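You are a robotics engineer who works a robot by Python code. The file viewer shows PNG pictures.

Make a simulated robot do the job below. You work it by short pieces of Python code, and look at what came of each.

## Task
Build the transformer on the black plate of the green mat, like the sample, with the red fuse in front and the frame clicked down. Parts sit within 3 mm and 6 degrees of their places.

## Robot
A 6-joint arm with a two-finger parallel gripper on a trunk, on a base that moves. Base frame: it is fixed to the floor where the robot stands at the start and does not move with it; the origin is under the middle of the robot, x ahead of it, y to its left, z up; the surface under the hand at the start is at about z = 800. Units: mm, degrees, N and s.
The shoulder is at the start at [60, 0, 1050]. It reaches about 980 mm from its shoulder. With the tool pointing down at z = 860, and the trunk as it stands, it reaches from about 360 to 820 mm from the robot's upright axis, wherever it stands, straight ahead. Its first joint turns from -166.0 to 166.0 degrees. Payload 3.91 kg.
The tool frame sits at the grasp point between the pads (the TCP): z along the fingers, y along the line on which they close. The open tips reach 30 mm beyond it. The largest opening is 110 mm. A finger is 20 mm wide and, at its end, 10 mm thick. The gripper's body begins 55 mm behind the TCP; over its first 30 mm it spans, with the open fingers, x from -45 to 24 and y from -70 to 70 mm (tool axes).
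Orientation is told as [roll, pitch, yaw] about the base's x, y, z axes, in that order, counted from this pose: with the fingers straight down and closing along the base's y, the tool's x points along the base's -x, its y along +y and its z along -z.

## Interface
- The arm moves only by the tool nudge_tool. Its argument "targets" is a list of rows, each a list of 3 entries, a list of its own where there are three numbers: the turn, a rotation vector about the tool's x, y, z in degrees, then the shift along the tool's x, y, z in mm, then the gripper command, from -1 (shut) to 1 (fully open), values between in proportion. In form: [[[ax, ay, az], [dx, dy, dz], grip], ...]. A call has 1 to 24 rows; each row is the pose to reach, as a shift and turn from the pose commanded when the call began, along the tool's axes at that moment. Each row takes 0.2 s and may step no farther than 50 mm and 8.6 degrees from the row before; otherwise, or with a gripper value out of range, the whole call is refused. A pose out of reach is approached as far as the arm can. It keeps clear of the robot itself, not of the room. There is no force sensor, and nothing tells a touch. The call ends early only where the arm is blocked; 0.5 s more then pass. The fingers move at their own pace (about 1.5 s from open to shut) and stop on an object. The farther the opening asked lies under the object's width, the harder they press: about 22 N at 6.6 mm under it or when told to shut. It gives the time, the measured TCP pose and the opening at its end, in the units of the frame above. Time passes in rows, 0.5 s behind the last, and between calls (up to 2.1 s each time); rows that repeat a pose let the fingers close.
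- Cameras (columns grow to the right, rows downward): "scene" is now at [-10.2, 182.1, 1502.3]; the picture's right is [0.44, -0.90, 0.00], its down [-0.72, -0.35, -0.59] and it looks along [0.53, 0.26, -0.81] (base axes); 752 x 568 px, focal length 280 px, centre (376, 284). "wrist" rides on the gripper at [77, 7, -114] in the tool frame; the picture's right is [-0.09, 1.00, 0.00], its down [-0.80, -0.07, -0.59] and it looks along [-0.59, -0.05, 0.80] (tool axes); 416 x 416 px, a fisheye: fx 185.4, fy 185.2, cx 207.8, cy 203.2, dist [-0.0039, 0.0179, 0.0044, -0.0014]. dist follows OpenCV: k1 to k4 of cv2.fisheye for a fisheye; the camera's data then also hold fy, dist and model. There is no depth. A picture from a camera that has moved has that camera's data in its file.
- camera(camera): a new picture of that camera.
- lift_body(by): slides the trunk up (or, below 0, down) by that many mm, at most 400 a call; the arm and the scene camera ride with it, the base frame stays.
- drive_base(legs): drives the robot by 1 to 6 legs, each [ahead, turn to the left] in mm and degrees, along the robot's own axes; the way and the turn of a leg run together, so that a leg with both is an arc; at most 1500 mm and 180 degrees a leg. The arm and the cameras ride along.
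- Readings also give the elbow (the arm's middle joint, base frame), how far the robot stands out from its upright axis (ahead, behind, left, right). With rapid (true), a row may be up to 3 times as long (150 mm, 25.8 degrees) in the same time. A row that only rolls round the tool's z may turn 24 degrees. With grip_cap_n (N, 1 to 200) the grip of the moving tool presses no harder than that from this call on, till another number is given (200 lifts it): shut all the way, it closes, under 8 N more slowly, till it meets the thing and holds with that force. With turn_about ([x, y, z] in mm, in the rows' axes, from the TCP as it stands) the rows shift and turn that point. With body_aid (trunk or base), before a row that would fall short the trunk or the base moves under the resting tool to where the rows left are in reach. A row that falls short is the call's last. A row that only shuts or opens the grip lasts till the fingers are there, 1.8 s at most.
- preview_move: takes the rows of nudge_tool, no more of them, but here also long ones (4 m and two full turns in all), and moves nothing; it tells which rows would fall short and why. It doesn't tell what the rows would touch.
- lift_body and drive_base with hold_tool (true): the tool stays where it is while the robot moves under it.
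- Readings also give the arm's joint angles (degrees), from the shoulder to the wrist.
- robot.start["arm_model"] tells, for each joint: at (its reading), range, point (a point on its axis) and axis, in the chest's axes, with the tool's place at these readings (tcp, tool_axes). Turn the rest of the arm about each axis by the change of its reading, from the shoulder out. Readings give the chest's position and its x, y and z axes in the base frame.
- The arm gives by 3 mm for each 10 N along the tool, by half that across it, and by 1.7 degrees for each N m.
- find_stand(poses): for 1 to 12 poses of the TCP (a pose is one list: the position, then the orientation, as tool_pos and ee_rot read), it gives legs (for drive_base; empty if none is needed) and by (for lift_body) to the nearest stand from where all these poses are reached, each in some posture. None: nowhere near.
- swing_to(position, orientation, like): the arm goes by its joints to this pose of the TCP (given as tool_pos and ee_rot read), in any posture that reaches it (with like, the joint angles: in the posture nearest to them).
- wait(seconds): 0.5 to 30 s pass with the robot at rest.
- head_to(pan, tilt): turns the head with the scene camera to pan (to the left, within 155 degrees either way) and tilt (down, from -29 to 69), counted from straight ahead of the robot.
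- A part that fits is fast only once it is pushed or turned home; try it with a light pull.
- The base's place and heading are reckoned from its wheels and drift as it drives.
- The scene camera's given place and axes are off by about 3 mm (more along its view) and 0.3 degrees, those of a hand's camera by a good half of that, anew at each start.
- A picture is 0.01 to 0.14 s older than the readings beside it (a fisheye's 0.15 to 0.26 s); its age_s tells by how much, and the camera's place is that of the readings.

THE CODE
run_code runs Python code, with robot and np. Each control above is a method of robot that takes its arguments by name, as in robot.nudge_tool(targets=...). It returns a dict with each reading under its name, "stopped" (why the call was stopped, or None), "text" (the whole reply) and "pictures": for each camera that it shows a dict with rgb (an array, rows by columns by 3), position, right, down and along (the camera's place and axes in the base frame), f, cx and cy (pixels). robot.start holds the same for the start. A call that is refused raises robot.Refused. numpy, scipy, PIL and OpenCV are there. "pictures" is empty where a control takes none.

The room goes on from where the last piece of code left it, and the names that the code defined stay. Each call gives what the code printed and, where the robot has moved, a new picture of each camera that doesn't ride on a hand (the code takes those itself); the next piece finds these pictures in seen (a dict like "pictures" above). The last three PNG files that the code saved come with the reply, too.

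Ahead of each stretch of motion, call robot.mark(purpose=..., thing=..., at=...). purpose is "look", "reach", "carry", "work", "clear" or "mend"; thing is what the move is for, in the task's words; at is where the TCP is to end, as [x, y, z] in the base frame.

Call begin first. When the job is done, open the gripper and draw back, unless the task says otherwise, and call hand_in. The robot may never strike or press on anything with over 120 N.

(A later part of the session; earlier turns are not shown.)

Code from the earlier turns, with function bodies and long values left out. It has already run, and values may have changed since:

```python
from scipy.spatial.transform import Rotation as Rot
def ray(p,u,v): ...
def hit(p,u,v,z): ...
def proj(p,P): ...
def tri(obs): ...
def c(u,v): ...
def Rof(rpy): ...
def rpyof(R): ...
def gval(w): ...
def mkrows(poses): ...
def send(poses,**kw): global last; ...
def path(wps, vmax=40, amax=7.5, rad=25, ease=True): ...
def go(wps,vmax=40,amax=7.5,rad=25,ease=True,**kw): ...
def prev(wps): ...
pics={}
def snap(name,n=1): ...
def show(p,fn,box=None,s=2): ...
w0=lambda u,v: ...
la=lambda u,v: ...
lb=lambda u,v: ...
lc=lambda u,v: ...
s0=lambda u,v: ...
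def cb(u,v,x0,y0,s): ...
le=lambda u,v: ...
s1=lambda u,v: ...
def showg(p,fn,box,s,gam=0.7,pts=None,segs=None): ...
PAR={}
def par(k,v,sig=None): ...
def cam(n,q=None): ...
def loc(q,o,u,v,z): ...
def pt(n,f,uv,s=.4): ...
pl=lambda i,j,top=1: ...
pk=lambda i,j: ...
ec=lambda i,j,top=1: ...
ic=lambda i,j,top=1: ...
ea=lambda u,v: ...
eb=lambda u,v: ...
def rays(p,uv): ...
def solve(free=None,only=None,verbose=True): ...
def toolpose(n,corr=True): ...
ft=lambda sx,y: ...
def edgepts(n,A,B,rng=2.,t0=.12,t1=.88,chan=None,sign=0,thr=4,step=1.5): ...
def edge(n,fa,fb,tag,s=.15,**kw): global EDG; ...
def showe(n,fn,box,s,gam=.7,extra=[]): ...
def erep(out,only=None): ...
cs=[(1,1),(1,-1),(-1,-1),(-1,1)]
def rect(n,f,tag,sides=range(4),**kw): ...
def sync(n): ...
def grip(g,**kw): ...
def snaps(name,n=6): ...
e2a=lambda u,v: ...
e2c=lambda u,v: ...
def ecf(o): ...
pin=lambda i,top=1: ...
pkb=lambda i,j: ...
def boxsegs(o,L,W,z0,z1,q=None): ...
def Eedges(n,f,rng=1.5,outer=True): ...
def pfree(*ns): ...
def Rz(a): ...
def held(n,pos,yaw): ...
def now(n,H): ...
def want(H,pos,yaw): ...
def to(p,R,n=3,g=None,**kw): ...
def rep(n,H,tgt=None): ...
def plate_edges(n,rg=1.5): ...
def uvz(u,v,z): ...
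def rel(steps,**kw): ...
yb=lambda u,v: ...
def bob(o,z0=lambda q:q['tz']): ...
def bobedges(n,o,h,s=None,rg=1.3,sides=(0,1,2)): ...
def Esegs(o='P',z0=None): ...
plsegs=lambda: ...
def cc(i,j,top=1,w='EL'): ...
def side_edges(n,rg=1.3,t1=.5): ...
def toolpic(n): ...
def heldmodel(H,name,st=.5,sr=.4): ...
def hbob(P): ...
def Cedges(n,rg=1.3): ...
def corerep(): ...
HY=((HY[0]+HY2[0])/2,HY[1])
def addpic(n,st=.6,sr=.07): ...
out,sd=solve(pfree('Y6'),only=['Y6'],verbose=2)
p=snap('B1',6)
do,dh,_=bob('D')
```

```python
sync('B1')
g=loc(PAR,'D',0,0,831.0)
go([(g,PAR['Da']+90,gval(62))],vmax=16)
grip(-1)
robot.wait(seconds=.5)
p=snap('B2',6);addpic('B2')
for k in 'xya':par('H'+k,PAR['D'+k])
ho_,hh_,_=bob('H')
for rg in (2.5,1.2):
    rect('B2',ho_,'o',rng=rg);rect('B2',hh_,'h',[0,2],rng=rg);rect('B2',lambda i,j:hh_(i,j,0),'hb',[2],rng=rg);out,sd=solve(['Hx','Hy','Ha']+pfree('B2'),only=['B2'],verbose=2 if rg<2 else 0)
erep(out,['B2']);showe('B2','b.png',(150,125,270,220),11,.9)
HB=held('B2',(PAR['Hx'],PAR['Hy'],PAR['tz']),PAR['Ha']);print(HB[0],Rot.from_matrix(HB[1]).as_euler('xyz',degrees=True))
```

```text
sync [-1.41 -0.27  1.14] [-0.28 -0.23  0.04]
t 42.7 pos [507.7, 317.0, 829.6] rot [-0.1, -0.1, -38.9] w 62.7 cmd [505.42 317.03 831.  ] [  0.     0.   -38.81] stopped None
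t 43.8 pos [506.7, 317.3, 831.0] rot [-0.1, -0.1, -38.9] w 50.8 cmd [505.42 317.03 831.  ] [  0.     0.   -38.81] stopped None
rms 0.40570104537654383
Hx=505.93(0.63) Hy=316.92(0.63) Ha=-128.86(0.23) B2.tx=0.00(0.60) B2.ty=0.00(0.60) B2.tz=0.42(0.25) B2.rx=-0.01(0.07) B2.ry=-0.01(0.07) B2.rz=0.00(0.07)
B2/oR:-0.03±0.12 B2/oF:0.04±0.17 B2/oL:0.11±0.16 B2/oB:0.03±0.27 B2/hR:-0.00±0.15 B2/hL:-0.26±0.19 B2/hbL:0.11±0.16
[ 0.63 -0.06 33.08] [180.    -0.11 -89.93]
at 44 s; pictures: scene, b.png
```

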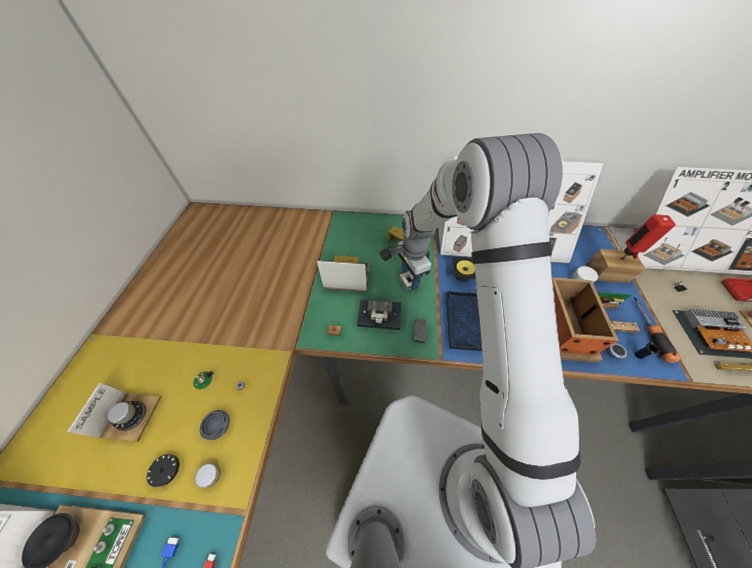

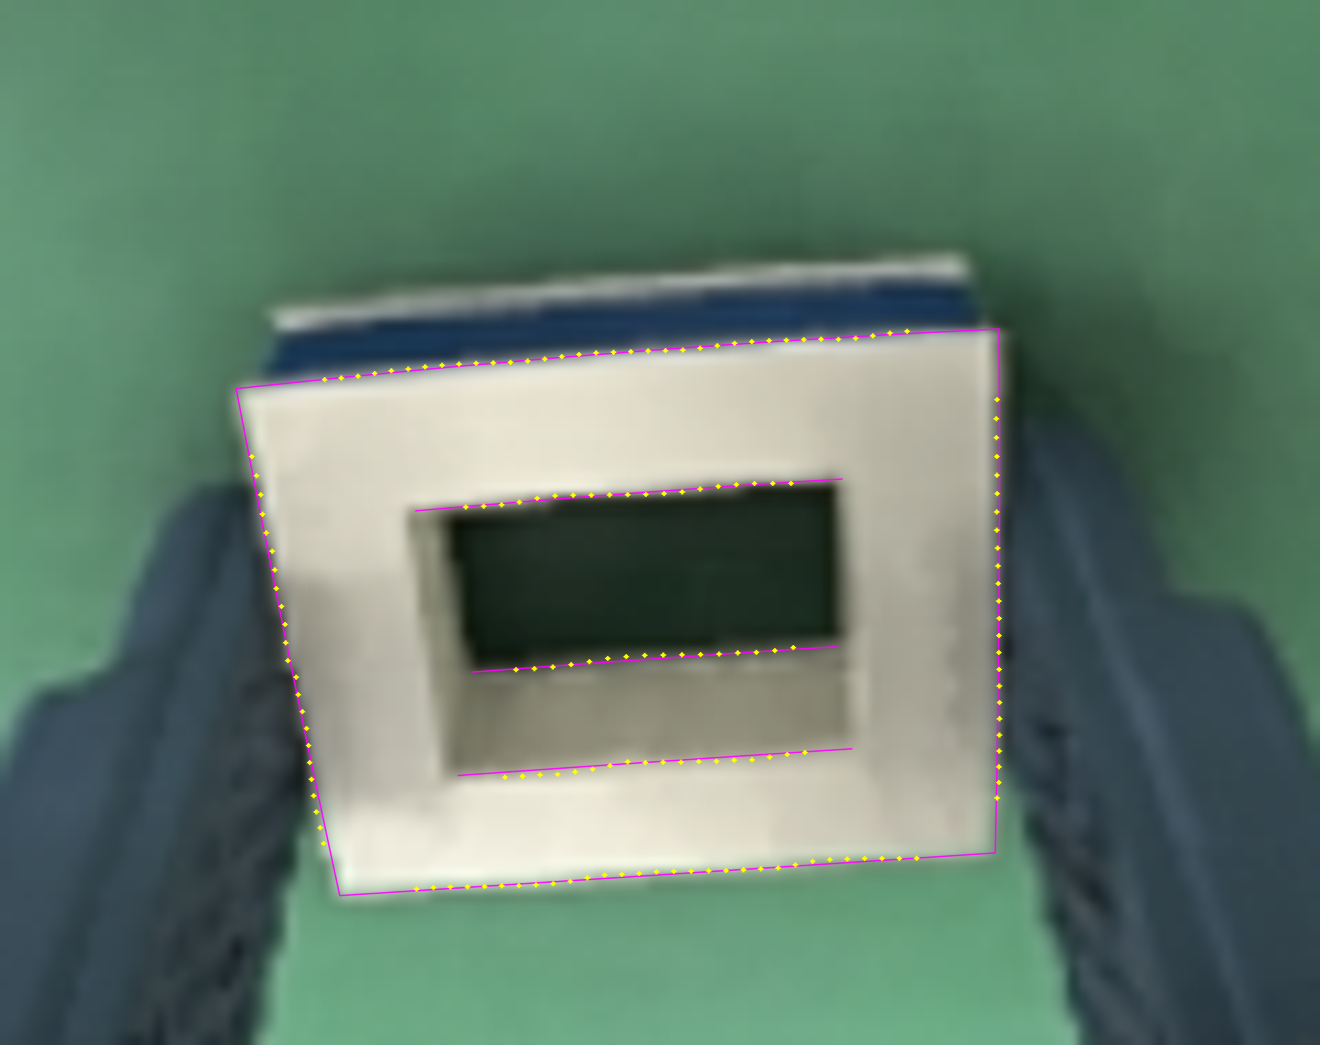

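```python
sync('B2')
tp,tR=want(HB,loc(PAR,'C',0,0,PAR['Cz']+PAR['EH']+4),PAR['Ca']+180);e=rpyof(tR)
robot.mark(purpose='carry',thing='blue coil',at=[tp[0],tp[1],866])
go([((505.5,317,908),-43,None),((tp[0],tp[1],912),e,None),(tp,e,None)],vmax=32,rad=28)
robot.wait(seconds=.5)
p=snap('B3',6);addpic('B3');rep('B3',HB)
def Cedges(n,rg=1.3,vt=.8):
    edge(n,cc(-1,-1),cc(-1,1),'CL',rng=rg,chan=(1,1,1))
    for j in(1,-1):
        edge(n,cc(-1,j),cc(-1,j,1,'WW'),'Ce%d'%j,rng=rg,chan=(.5,.5,-1),thr=1.5,s=.3,t0=.1,t1=.7);edge(n,cc(-1,j),cc(-1,j,0),'Cv%d'%j,rng=rg,t0=.1,t1=vt,chan=(0,0,1),thr=3,s=.2)
side_edges('B3',rg=2,t1=.4);solve(pfree('B3'),only=['B3'],verbose=0);side_edges('B3',rg=1.2,t1=.4);rep('B3',HB)
Cedges('B3');n=toolpic('B3')
out,sd=solve(pfree('B3')+['Cx','Cy','Ca'],only=['B3'],verbose=2);erep(out,['B3']);rep('B3',HB);corerep()
pose,P_,fk=heldmodel(HB,'hb');ho,hh,hs=hbob(P_)
rect(n,ho,'o',rng=1.3);rect(n,hh,'h',[0,2],rng=1.3)
out,sd=solve(fk,only=[n]);erep(out,[n]);HB2=pose(PAR);rep('B3',HB2)
showe('B3','a.png',(130,80,290,230),8,extra=Esegs('C',PAR['Cz']))
```

```text
sync [ 1.08 -0.41  0.13] [-0.11 -0.    0.02]
t 46.6 pos [355.3, 345.8, 888.0] rot [-0.2, -0.2, -69.1] w 50.8 cmd [355.46 347.78 886.7 ] [ -0.11  -0.   -69.02] stopped None
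part at u,v,h [-0.33  0.29 44.22] tilt/yaw [  -0.01   -0.08 -179.85]
part at u,v,h [-0.16  1.03 43.31] tilt/yaw [  -0.01   -0.04 -179.85]
rms 0.5132868652695997
B3.tx=0.61(0.25) B3.ty=0.05(0.23) B3.tz=-1.03(0.31) B3.rx=0.01(0.07) B3.ry=-0.05(0.07) B3.rz=0.00(0.07) Cx=355.11(0.14) Cy=348.30(0.14) Ca=20.78(0.19)
B3/plF:0.04±0.07 B3/plB:-0.01±0.09 B3/plL:0.00±0.21 B3/CL:0.02±0.27 B3/Ce1:-0.15±0.13 B3/Cv1:0.04±0.34 B3/Ce-1:0.06±0.43 B3/Cv-1:-0.17±0.41
part at u,v,h [-0.14  1.01 43.19] tilt/yaw [  -0.     -0.03 -179.85]
core u,v,a,top [ 0.12  0.4  -0.   40.1 ]
rms 0.4396893728621064
hbtx=-0.16(0.17) hbty=-0.00(0.09) hbtz=0.14(0.23) hbrx=0.04(0.34) hbry=-0.32(0.27) hbrz=0.10(0.22)
TB3/oR:-0.11±0.15 TB3/oF:0.06±0.16 TB3/oL:0.18±0.15 TB3/oB:0.05±0.26 TB3/hR:0.02±0.15 TB3/hL:-0.30±0.18
part at u,v,h [ 0.01  1.   43.05] tilt/yaw [   0.32   -0.06 -179.94]
at 47 s; pictures: scene, a.png
```

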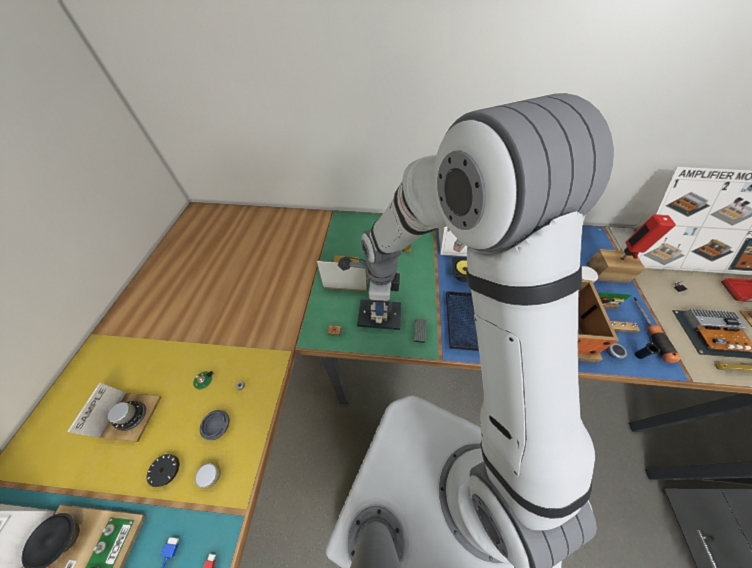

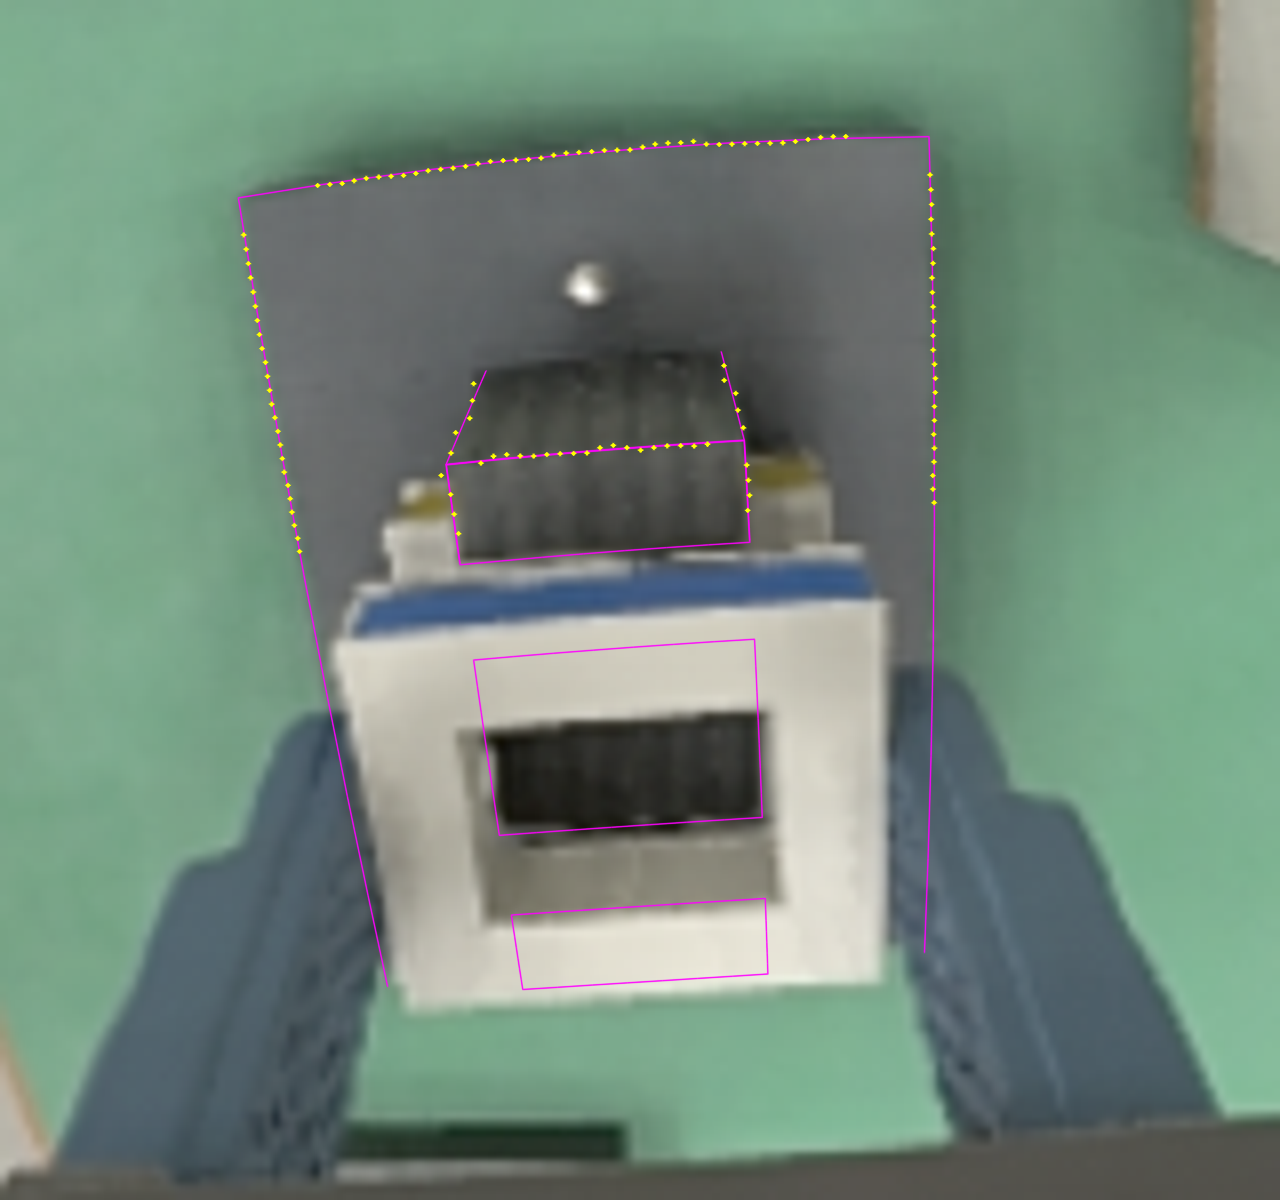

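```python
sync('B3')
rel([(.1,-.6,-1),(.1,-.6,-2.5),(.1,-.6,-5.5),(.1,-.6,-9)])
p=snap('B4',6);addpic('B4');rep('B4',HB)
def platefit(n,t1=.4):
    side_edges(n,rg=2,t1=t1);solve(pfree(n),only=[n],verbose=0);side_edges(n,rg=1.2,t1=t1);solve(pfree(n),only=[n],verbose=2)
platefit('B4');rep('B4',HB)
showg(p,'b.png',(150,120,270,220),11)
```

```text
sync [ 0.48  0.45 -0.91] [-0.03  0.    0.02]
t 48.3 pos [356.5, 346.9, 875.9] rot [-0.3, -0.2, -69.0] w 50.8 cmd [355.41 347.93 876.79] [ -0.14   0.   -69.  ] stopped None
part at u,v,h [ 0.31  0.44 35.03] tilt/yaw [   0.23   -0.06 -179.84]
rms 0.3105875145641771
B4.tx=-0.23(0.23) B4.ty=0.30(0.23) B4.tz=1.49(0.32) B4.rx=0.00(0.07) B4.ry=0.01(0.07) B4.rz=-0.01(0.07)
part at u,v,h [-0.07  0.3  36.51] tilt/yaw [   0.22   -0.06 -179.85]
at 48 s; pictures: scene, b.png
```

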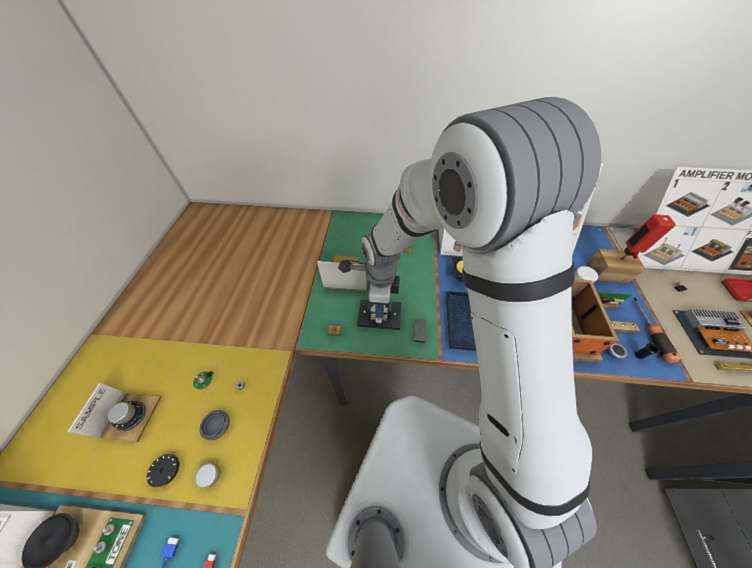

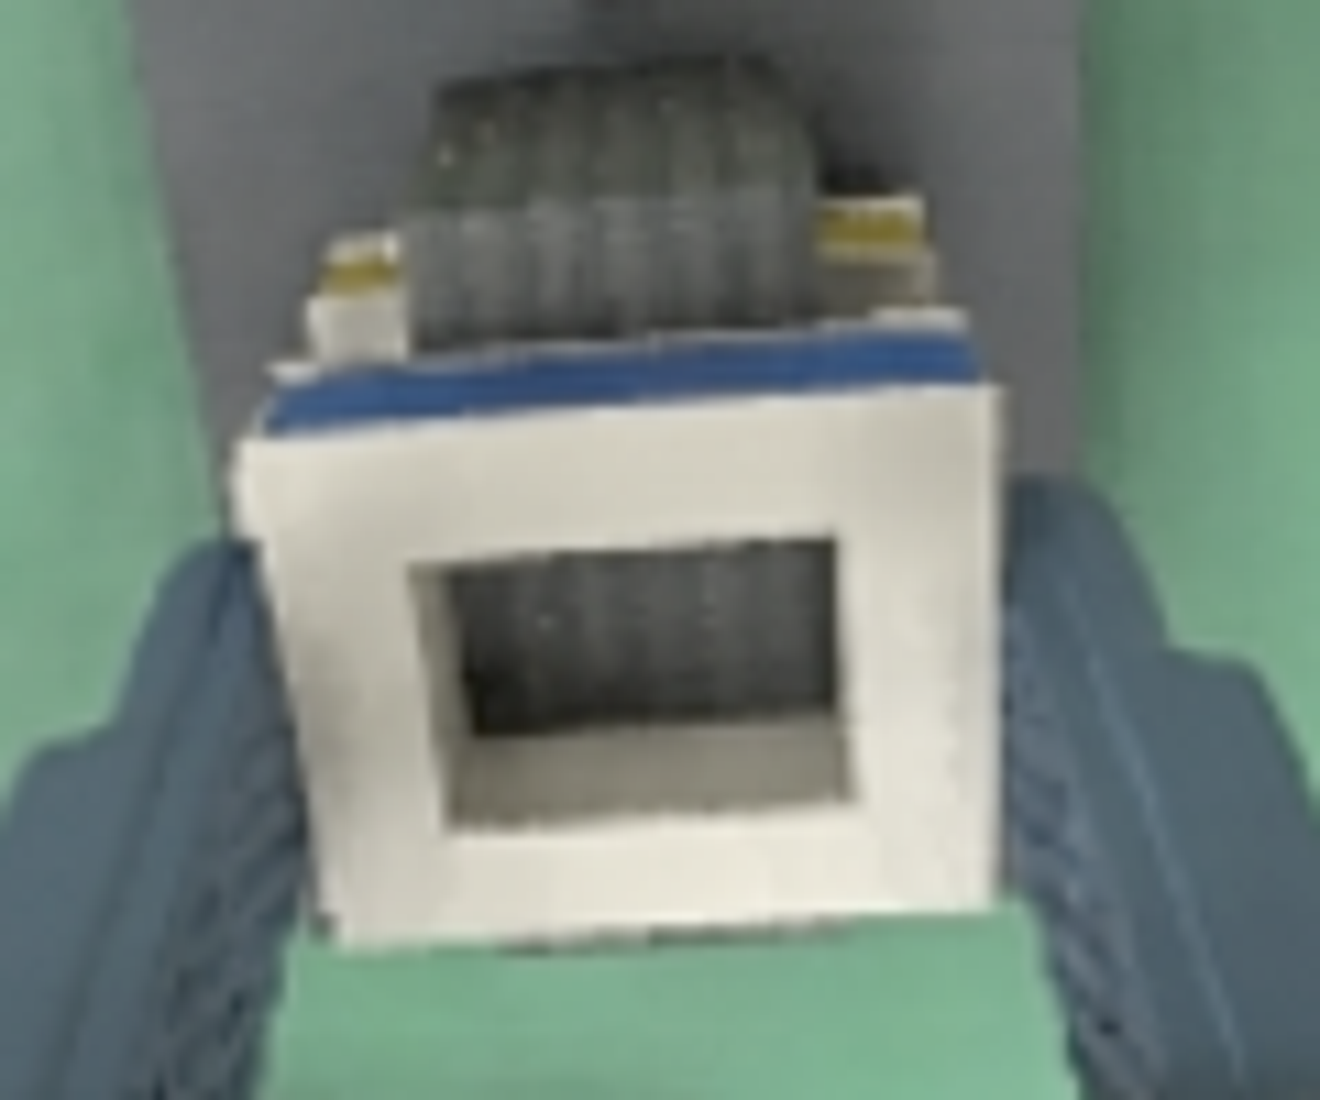

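```python
rel([(0,0,-3.5),(0,0,-8),(0,0,-10.8),(0,0,-11.8)])
robot.wait(seconds=.5)
p=snap('B5',6);addpic('B5');rep('B5',HB)
platefit('B5');rep('B5',HB)
edge('B5',cc(-1,-1),cc(-1,1),'CL',rng=1.3,chan=(1,1,1))
for j in(1,-1):edge('B5',cc(-1,j,1,'CW'),cc(1,j,1,'CW'),'Cc%d'%j,rng=1.3)
edge('B5',cc(1,-1,1,'CW'),cc(1,1,1,'CW'),'CcR',rng=1.3)
out,sd=solve(pfree('B5')+['Cx','Cy','Ca'],only=['B5'],verbose=2);erep(out,['B5']);corerep()
showg(p,'b.png',(130,90,290,230),8)
```

```text
t 49.2 pos [354.8, 347.8, 866.3] rot [-0.2, -0.1, -69.0] w 50.8 cmd [355.41 347.93 864.99] [ -0.14   0.   -69.  ] stopped None
part at u,v,h [ 0.44  0.08 23.23] tilt/yaw [   0.08   -0.08 -179.84]
rms 0.20893165003149253
B5.tx=0.07(0.22) B5.ty=0.53(0.22) B5.tz=-0.58(0.27) B5.rx=0.03(0.07) B5.ry=-0.00(0.07) B5.rz=-0.01(0.07)
part at u,v,h [-0.08  0.35 22.62] tilt/yaw [   0.05   -0.07 -179.85]
rms 0.5314809705418642
B5.tx=0.05(0.21) B5.ty=0.55(0.20) B5.tz=-0.48(0.21) B5.rx=0.01(0.07) B5.ry=-0.02(0.07) B5.rz=-0.01(0.07) Cx=354.91(0.11) Cy=348.58(0.13) Ca=20.92(0.18)
B5/plF:0.06±0.05 B5/plB:-0.05±0.11 B5/plL:0.05±0.14 B5/CL:0.15±0.19 B5/Cc1:-0.35±0.31 B5/Cc-1:0.28±0.17 B5/CcR:-0.25±0.15
core u,v,a,top [-0.21  0.31  0.14 40.1 ]
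at 50 s; pictures: scene, b.png
```

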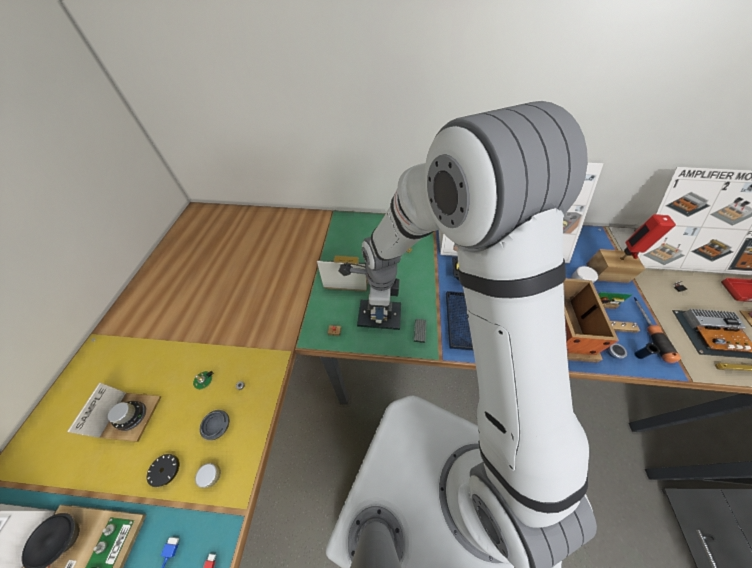

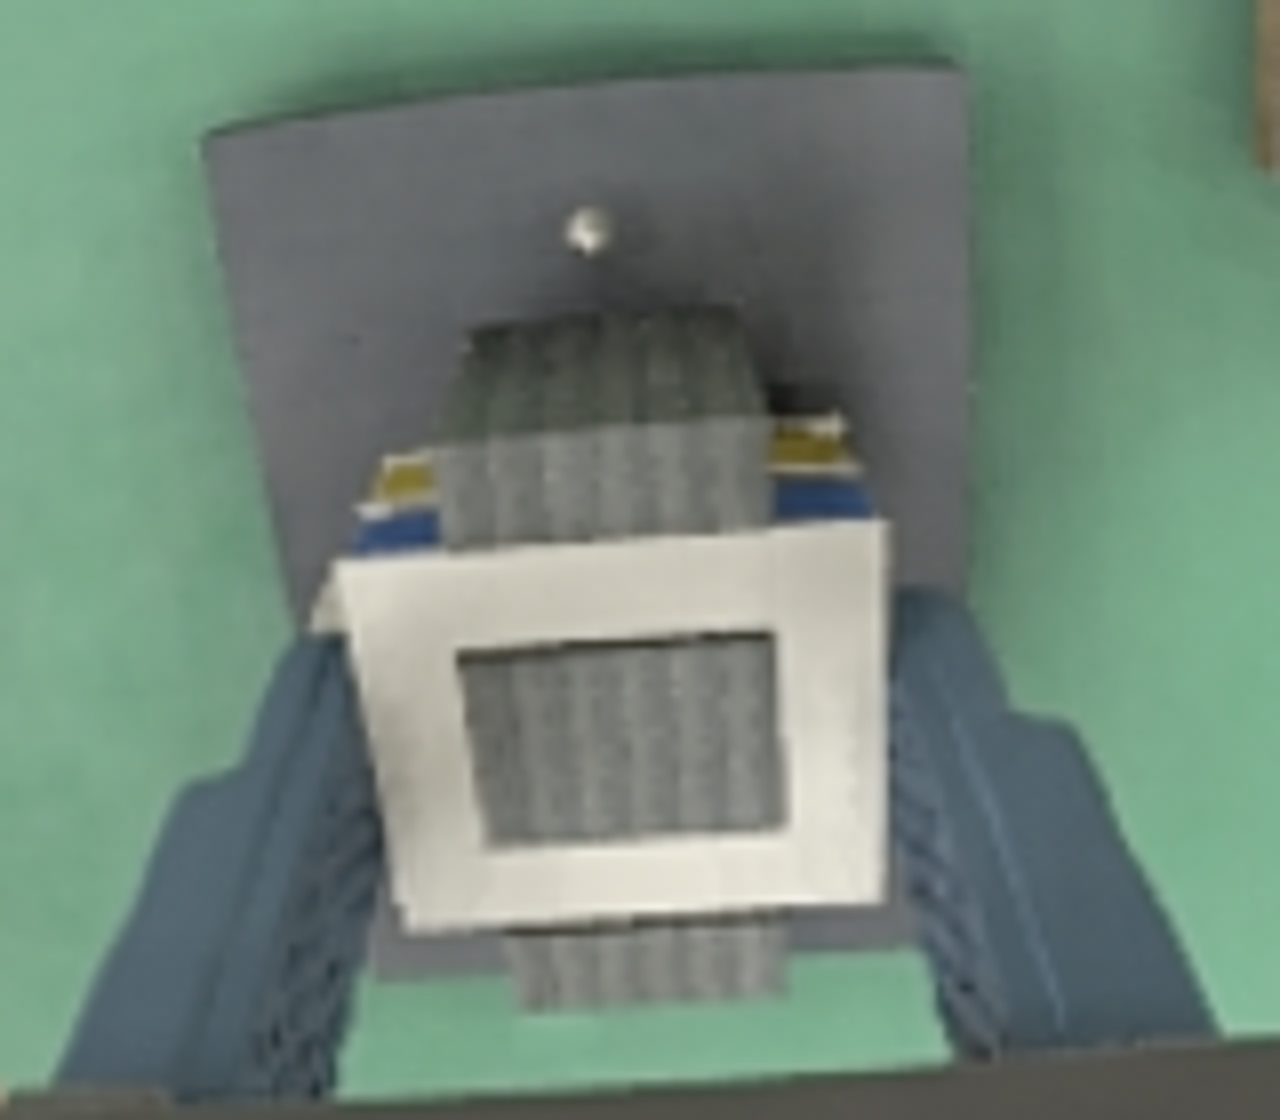

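```python
sync('B5')
robot.mark(purpose='clear',thing='blue coil',at=[355,348,900])
grip(gval(62))
robot.mark(purpose='reach',thing='I core',at=[357,224.6,830.5])
go([((355.4,348,908),-69,gval(66)),((356.9,224.6,900),-72.1,gval(82)),((356.9,224.6,860),-72.1,gval(82))],vmax=32,rad=26)
robot.wait(seconds=.5)
p=snap('I1',6);addpic('I1')
showg(cam('I1'),'a.png',(0,0,416,260),3,.8,segs=[(ic(*cs[i])(PAR),ic(*cs[(i+1)%4])(PAR)) for i in range(4)])
for k in 'xya':par('J'+k,PAR['I'+k])
def icf(o):return lambda i,j,top=1:(lambda q:loc(q,o,i*q['ET']/2,j*q['EL']/2,q['tz']+top*q['IH']))
jc=icf('J')
for rg in (2.5,1.2):
    rect('I1',jc,'o',rng=rg,chan=(1,0,1));rect('I1',lambda i,j:jc(i,j,0),'ob',[2],rng=rg,chan=(-1,2,-1));out,sd=solve(['Jx','Jy','Ja'],only=['I1'],verbose=rg<2)
erep(out,['I1']);showe('I1','b.png',(150,115,270,215),10,.9)
```

```text
sync [-0.06  0.04  0.35] [-0.04 -0.08 -0.01]
t 50.4 pos [354.6, 347.7, 866.1] rot [-0.2, -0.1, -69.0] w 61.9 cmd [355.35 347.97 865.34] [ -0.17  -0.08 -69.01] stopped None
t 52.5 pos [356.8, 224.2, 859.6] rot [0.3, 0.0, -72.1] w 81.7 cmd [356.9 224.6 860. ] [  0.    0.  -72.1] stopped None
rms 0.769015718492573
Jx=356.55(0.08) Jy=223.83(0.07) Ja=18.13(0.24)
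I1/oR:0.09±0.67 I1/oF:0.20±0.43 I1/oL:0.10±0.17 I1/oB:0.17±0.30 I1/obL:-0.10±0.10
at 53 s; pictures: scene, a.png, b.png
```

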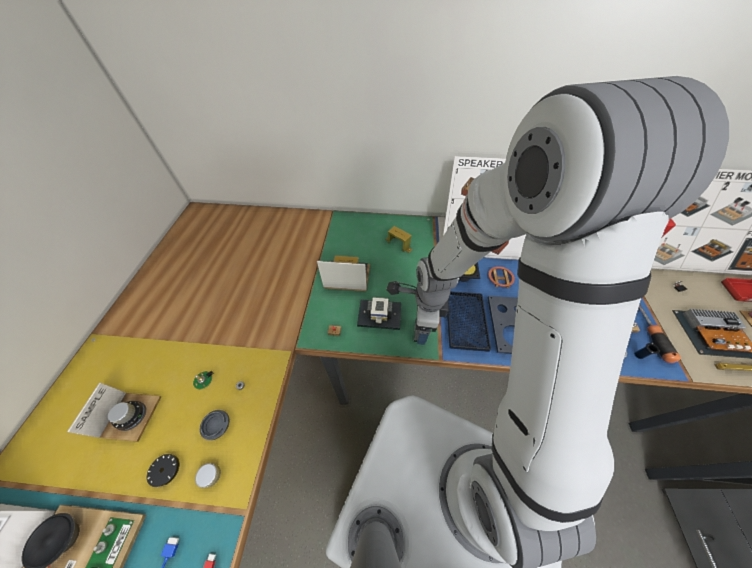

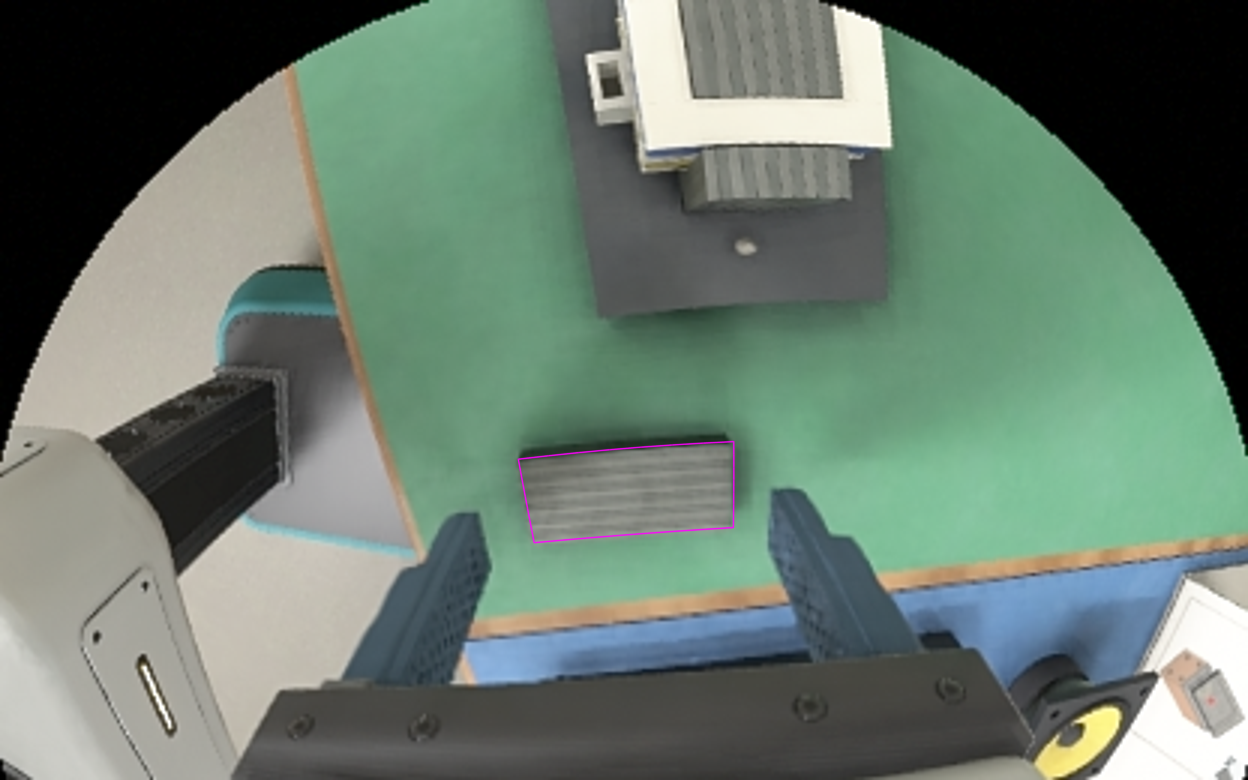

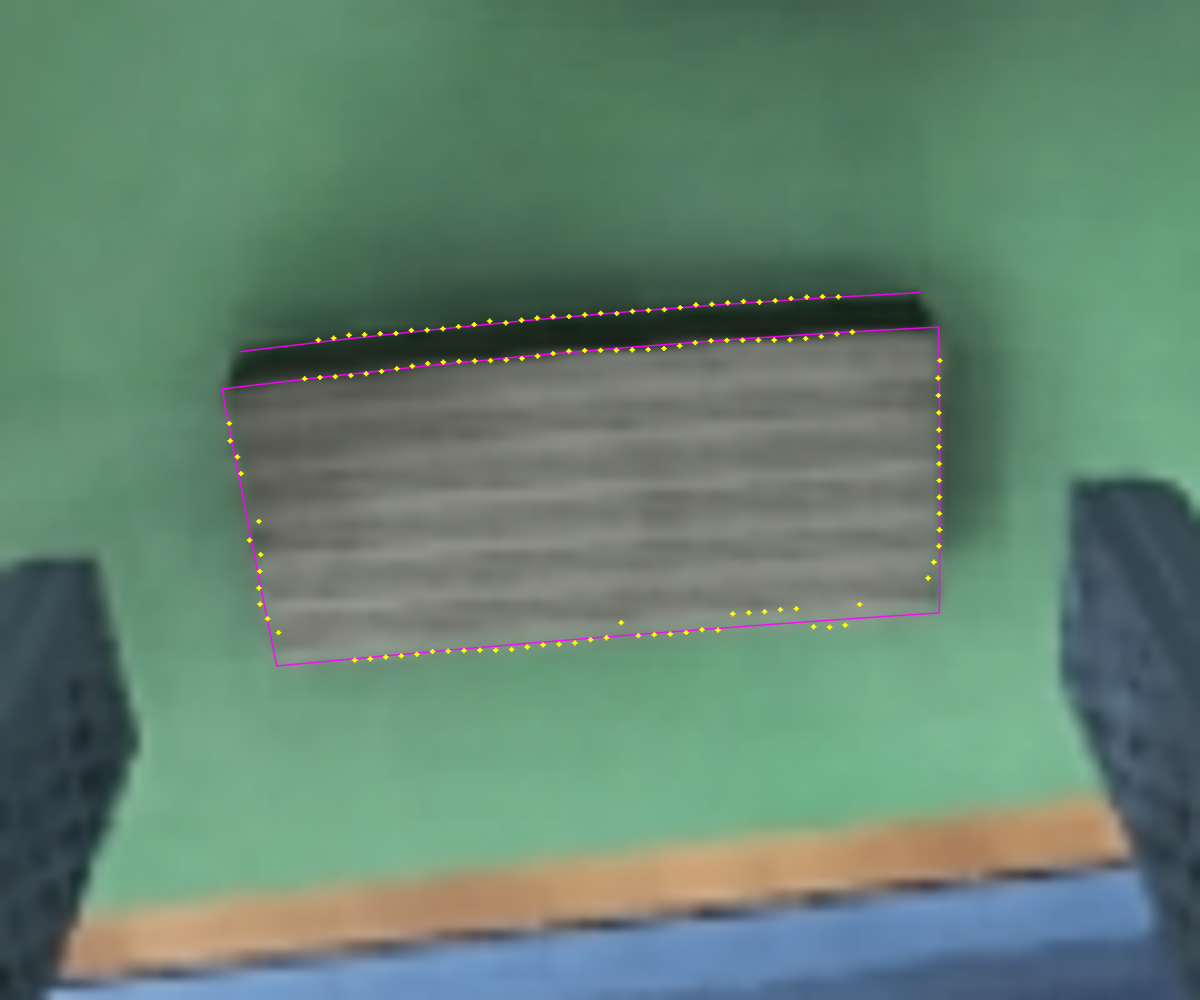

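```python
sync('I1')
g=loc(PAR,'J',0,0,830.6)
go([(g,PAR['Ja']-90,gval(76))],vmax=15)
grip(-1)
robot.wait(seconds=.5)
p=snap('I2',6);addpic('I2')
for k in 'xya':par('K'+k,PAR['J'+k])
kc=icf('K')
for rg in (2.5,1.2):
    rect('I2',kc,'o',[2],rng=rg,chan=(1,0,1));rect('I2',kc,'o',[0],rng=rg,chan=(-1,2,-1));rect('I2',kc,'o',[1,3],rng=rg,chan=(1,0,-.5));rect('I2',lambda i,j:kc(i,j,0),'ob',[2],rng=rg,chan=(-1,2,-1))
    out,sd=solve(['Kx','Ky','Ka']+pfree('I2'),only=['I2'],verbose=2 if rg<2 else 0)
erep(out,['I2']);showe('I2','b.png',(145,125,275,215),10,.8)
HI=held('I2',(PAR['Kx'],PAR['Ky'],PAR['tz']),PAR['Ka']-90);print(HI[0],Rot.from_matrix(HI[1]).as_euler('xyz',degrees=True))
showg(pics['I1'],'a.png',(180,0,310,110),10,.9)
```

```text
sync [-1.   -1.93 -1.01] [ 0.3  -0.02 -0.09]
t 54.3 pos [357.6, 225.8, 832.0] rot [0.0, -0.1, -72.1] w 76.8 cmd [356.55 223.83 830.6 ] [  0.     0.   -71.87] stopped None
t 55.5 pos [357.3, 225.5, 831.8] rot [-0.2, 0.3, -71.8] w 65.8 cmd [356.55 223.83 830.6 ] [  0.     0.   -71.87] stopped None
rms 0.5057629636384312
Kx=357.12(0.63) Ky=225.51(0.63) Ka=17.72(0.22) I2.tx=-0.00(0.60) I2.ty=0.00(0.60) I2.tz=-1.38(0.26) I2.rx=0.01(0.07) I2.ry=0.00(0.07) I2.rz=-0.00(0.07)
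I2/oL:0.12±0.15 I2/oR:-0.12±0.18 I2/oF:-0.00±0.29 I2/oB:-0.02±0.42 I2/obL:-0.23±0.10
[-0.67  0.01 32.75] [-179.92    0.31 -179.51]
at 56 s; pictures: scene, b.png, a.png
```

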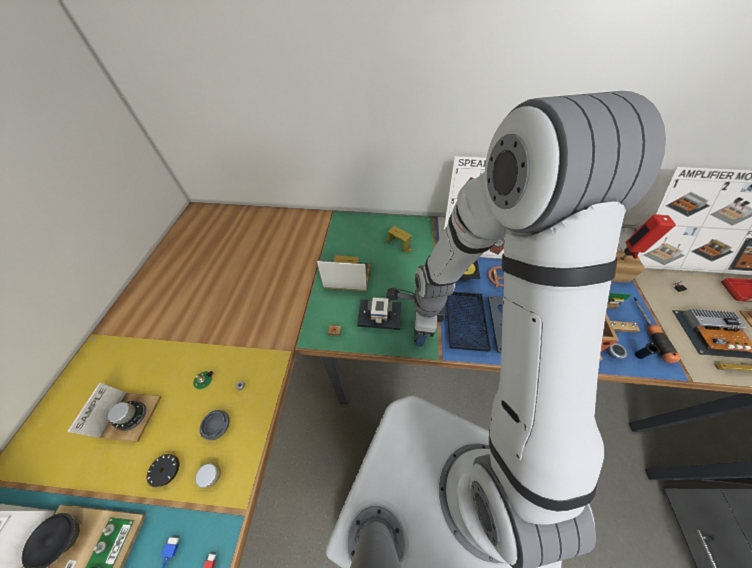

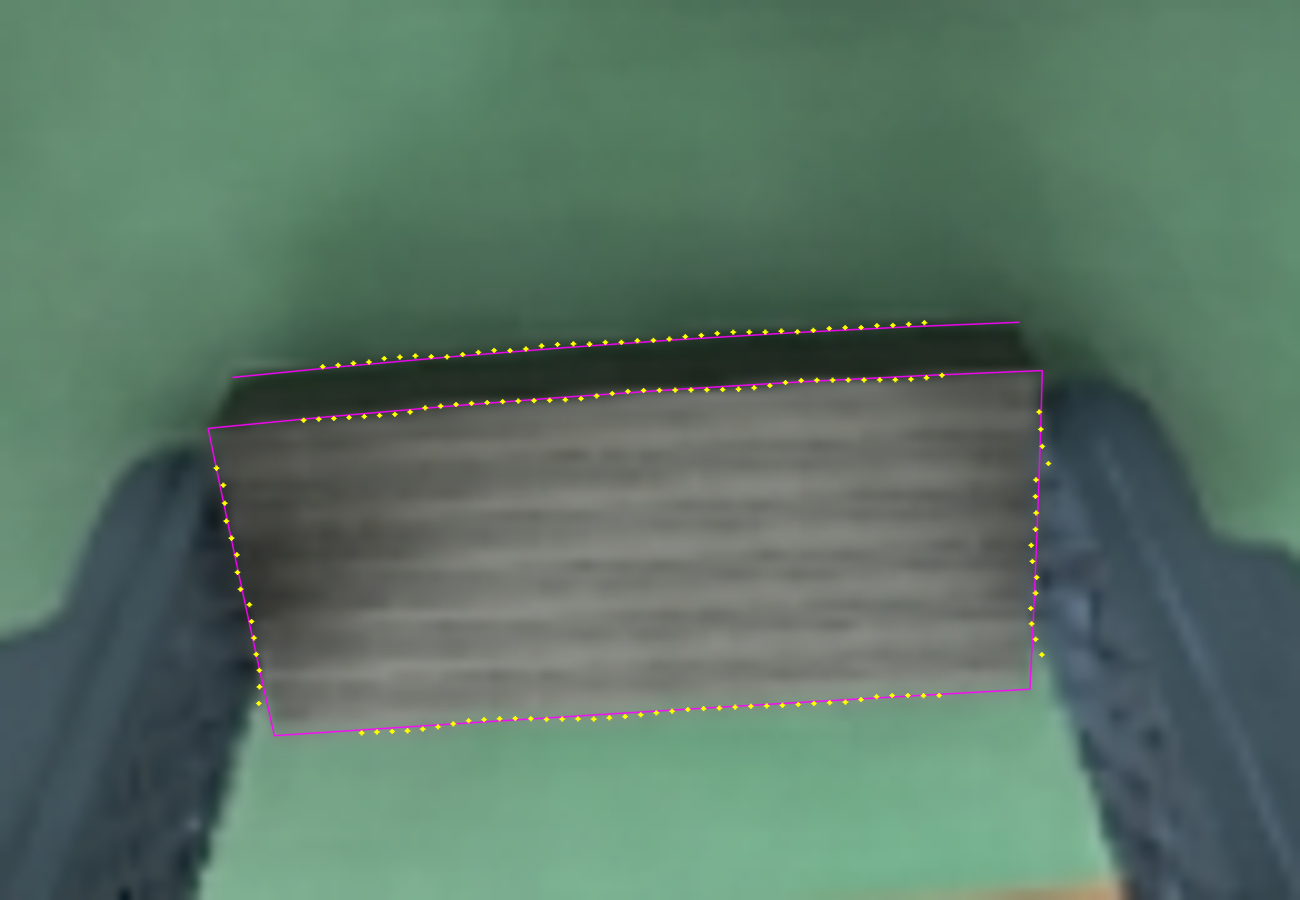

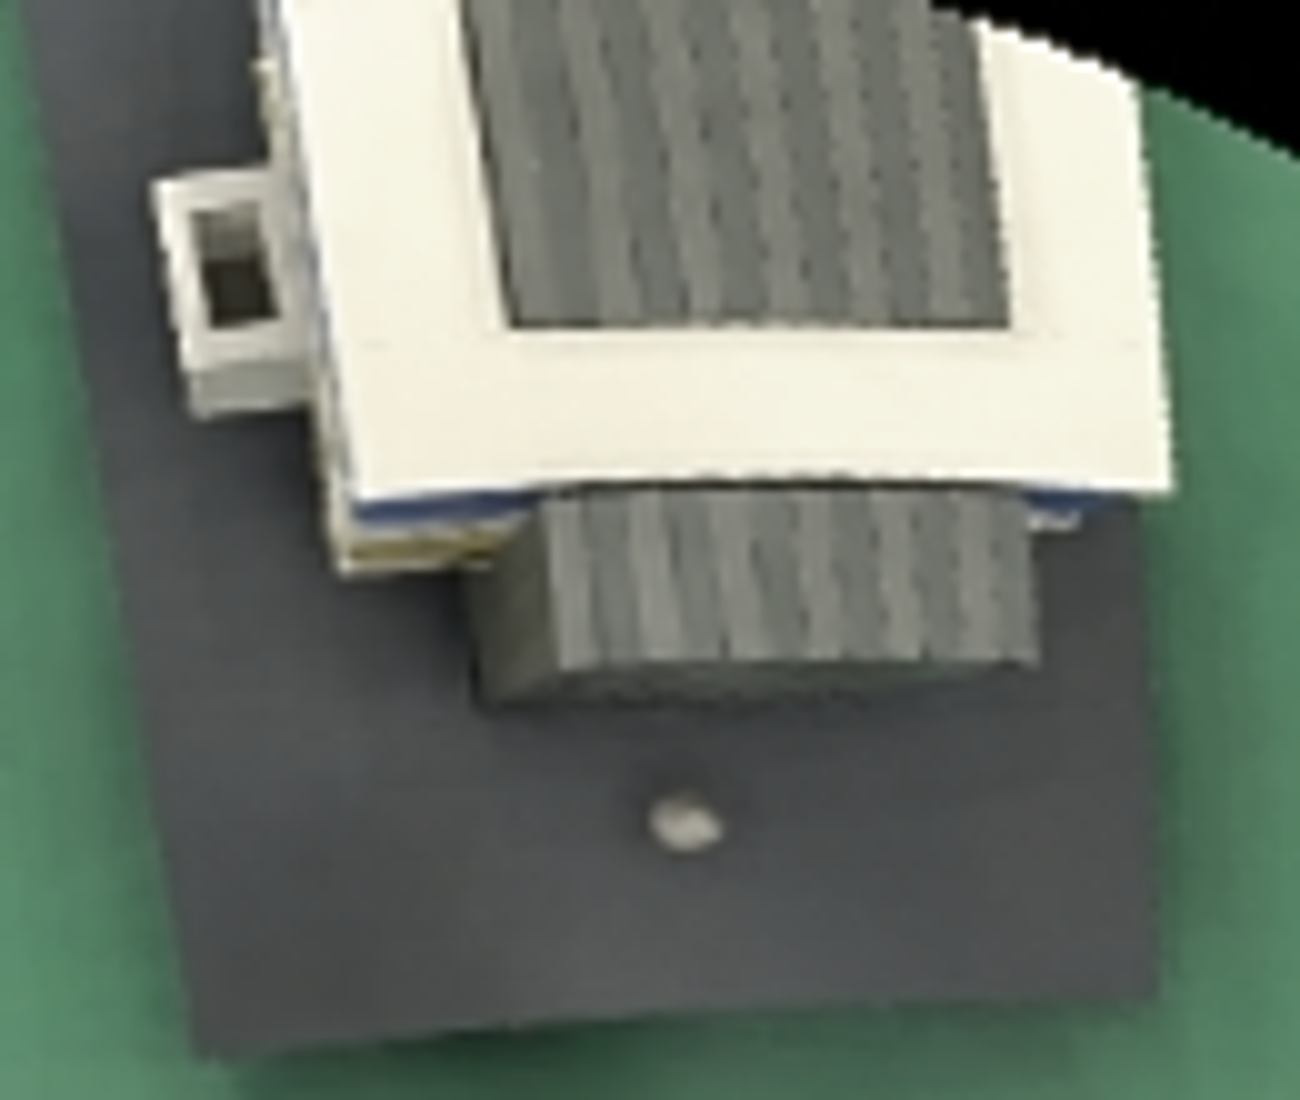

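```python
ia=lambda u,v:cb(u,v,180,0,10)
n='I1'
for f,uv in [(pl(1,-1),(197,1062)),(pl(1,1),(1160,998))]:pt(n,f,ia(*uv),.5)
pt(n,pin(1),ia(705,830),.6)
for rg in (2.5,1.2):
    edge(n,pl(1,-1),pl(1,1),'plR',rng=rg,chan=(-1,2,-1));edge(n,pl(1,-1),pl(-1,-1),'plF',rng=rg,t0=.04,t1=.55,chan=(-1,2,-1));edge(n,pl(1,1),pl(-1,1),'plB',rng=rg,t0=.03,t1=.24,chan=(-1,2,-1))
    solve(pfree(n)+['Jx','Jy','Ja'],only=[n],verbose=0)
edge(n,cc(1,-1),cc(1,1),'CR',rng=1.3,chan=(1,1,1))
for j in(1,-1):
    edge(n,cc(1,j),cc(1,j,1,'WW'),'Ce%d'%j,rng=1.3,t0=.1,t1=.7);edge(n,cc(1,j,1,'CW'),cc(-1,j,1,'CW'),'Cc%d'%j,rng=1.3,t0=.08,t1=.7)
edge(n,cc(1,-1,1,'CW'),cc(1,1,1,'CW'),'CcR',rng=1.3)
out,sd=solve(pfree('I1','I2')+['Jx','Jy','Ja','Kx','Ky','Ka','IH','Cx','Cy','Ca'],only=['I1','I2'],verbose=2);erep(out,['I1','I2']);corerep()
HI=held('I2',(PAR['Kx'],PAR['Ky'],PAR['tz']),PAR['Ka']-90);print(HI[0],Rot.from_matrix(HI[1]).as_euler('xyz',degrees=True))
def uvh(X):
    d=np.array(X)-[PAR['Px'],PAR['Py'],PAR['Pz']];return np.array([d@uvz(1,0,0),d@uvz(0,1,0),d[2]])
c1=cam('I1')
for z in (20,22.4):
    print(z,[uvh(hit(c1,*ia(*q),PAR['Pz']+z)) for q in [(152,178),(188,368),(190,210),(258,203),(278,325),(212,330)]])
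showe('I1','a.png',(180,0,310,110),10,.9)
```

```text
rms 0.6217048798524107
I1.tx=0.42(0.20) I1.ty=1.51(0.23) I1.tz=-0.14(0.18) I1.rx=-0.08(0.08) I1.ry=0.00(0.07) I1.rz=-0.03(0.06) I2.tx=-0.00(0.60) I2.ty=-0.00(0.60) I2.tz=-1.01(0.34) I2.rx=0.01(0.07) I2.ry=0.00(0.07) I2.rz=0.00(0.07) Jx=356.89(0.15) Jy=225.19(0.13) Ja=18.10(0.25) Kx=357.13(0.63) Ky=225.45(0.64) Ka=17.72(0.22) IH=10.49(0.19) Cx=355.15(0.11) Cy=347.98(0.12) Ca=21.05(0.14)
I1/oR:0.17±0.67 I1/oF:0.28±0.43 I1/oL:0.06±0.17 I1/oB:0.23±0.30 I1/obL:-0.00±0.10 I2/oL:0.06±0.15 I2/oR:-0.09±0.18 I2/oF:-0.02±0.29 I2/oB:-0.04±0.42 I2/obL:-0.14±0.10 I1/plR:0.00±0.13 I1/plF:-0.04±0.07 I1/plB:-0.01±0.05 I1/CR:-0.13±0.16 I1/Ce1:0.04±0.09 I1/Cc1:0.46±0.09 I1/Ce-1:0.10±0.14 I1/Cc-1:-0.59±0.10 I1/CcR:0.16±0.07
core u,v,a,top [ 0.44  0.33  0.27 40.1 ]
[-0.74  0.01 33.12] [-179.92    0.31 -179.51]
20 [array([ -8.2 , -33.93,  20.  ]), array([  6.63, -33.64,  20.  ]), array([ -5.31, -31.79,  20.  ]), array([ -5.14, -27.25,  20.  ]), array([  4.32, -27.24,  20.  ]), array([  4.04, -31.64,  20.  ])]
22.4 [array([ -7.32, -33.9 ,  22.4 ]), array([  7.26, -33.62,  22.4 ]), array([ -4.47, -31.8 ,  22.4 ]), array([ -4.31, -27.34,  22.4 ]), array([  4.99, -27.33,  22.4 ]), array([  4.71, -31.66,  22.4 ])]
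at 56 s; pictures: a.png
```

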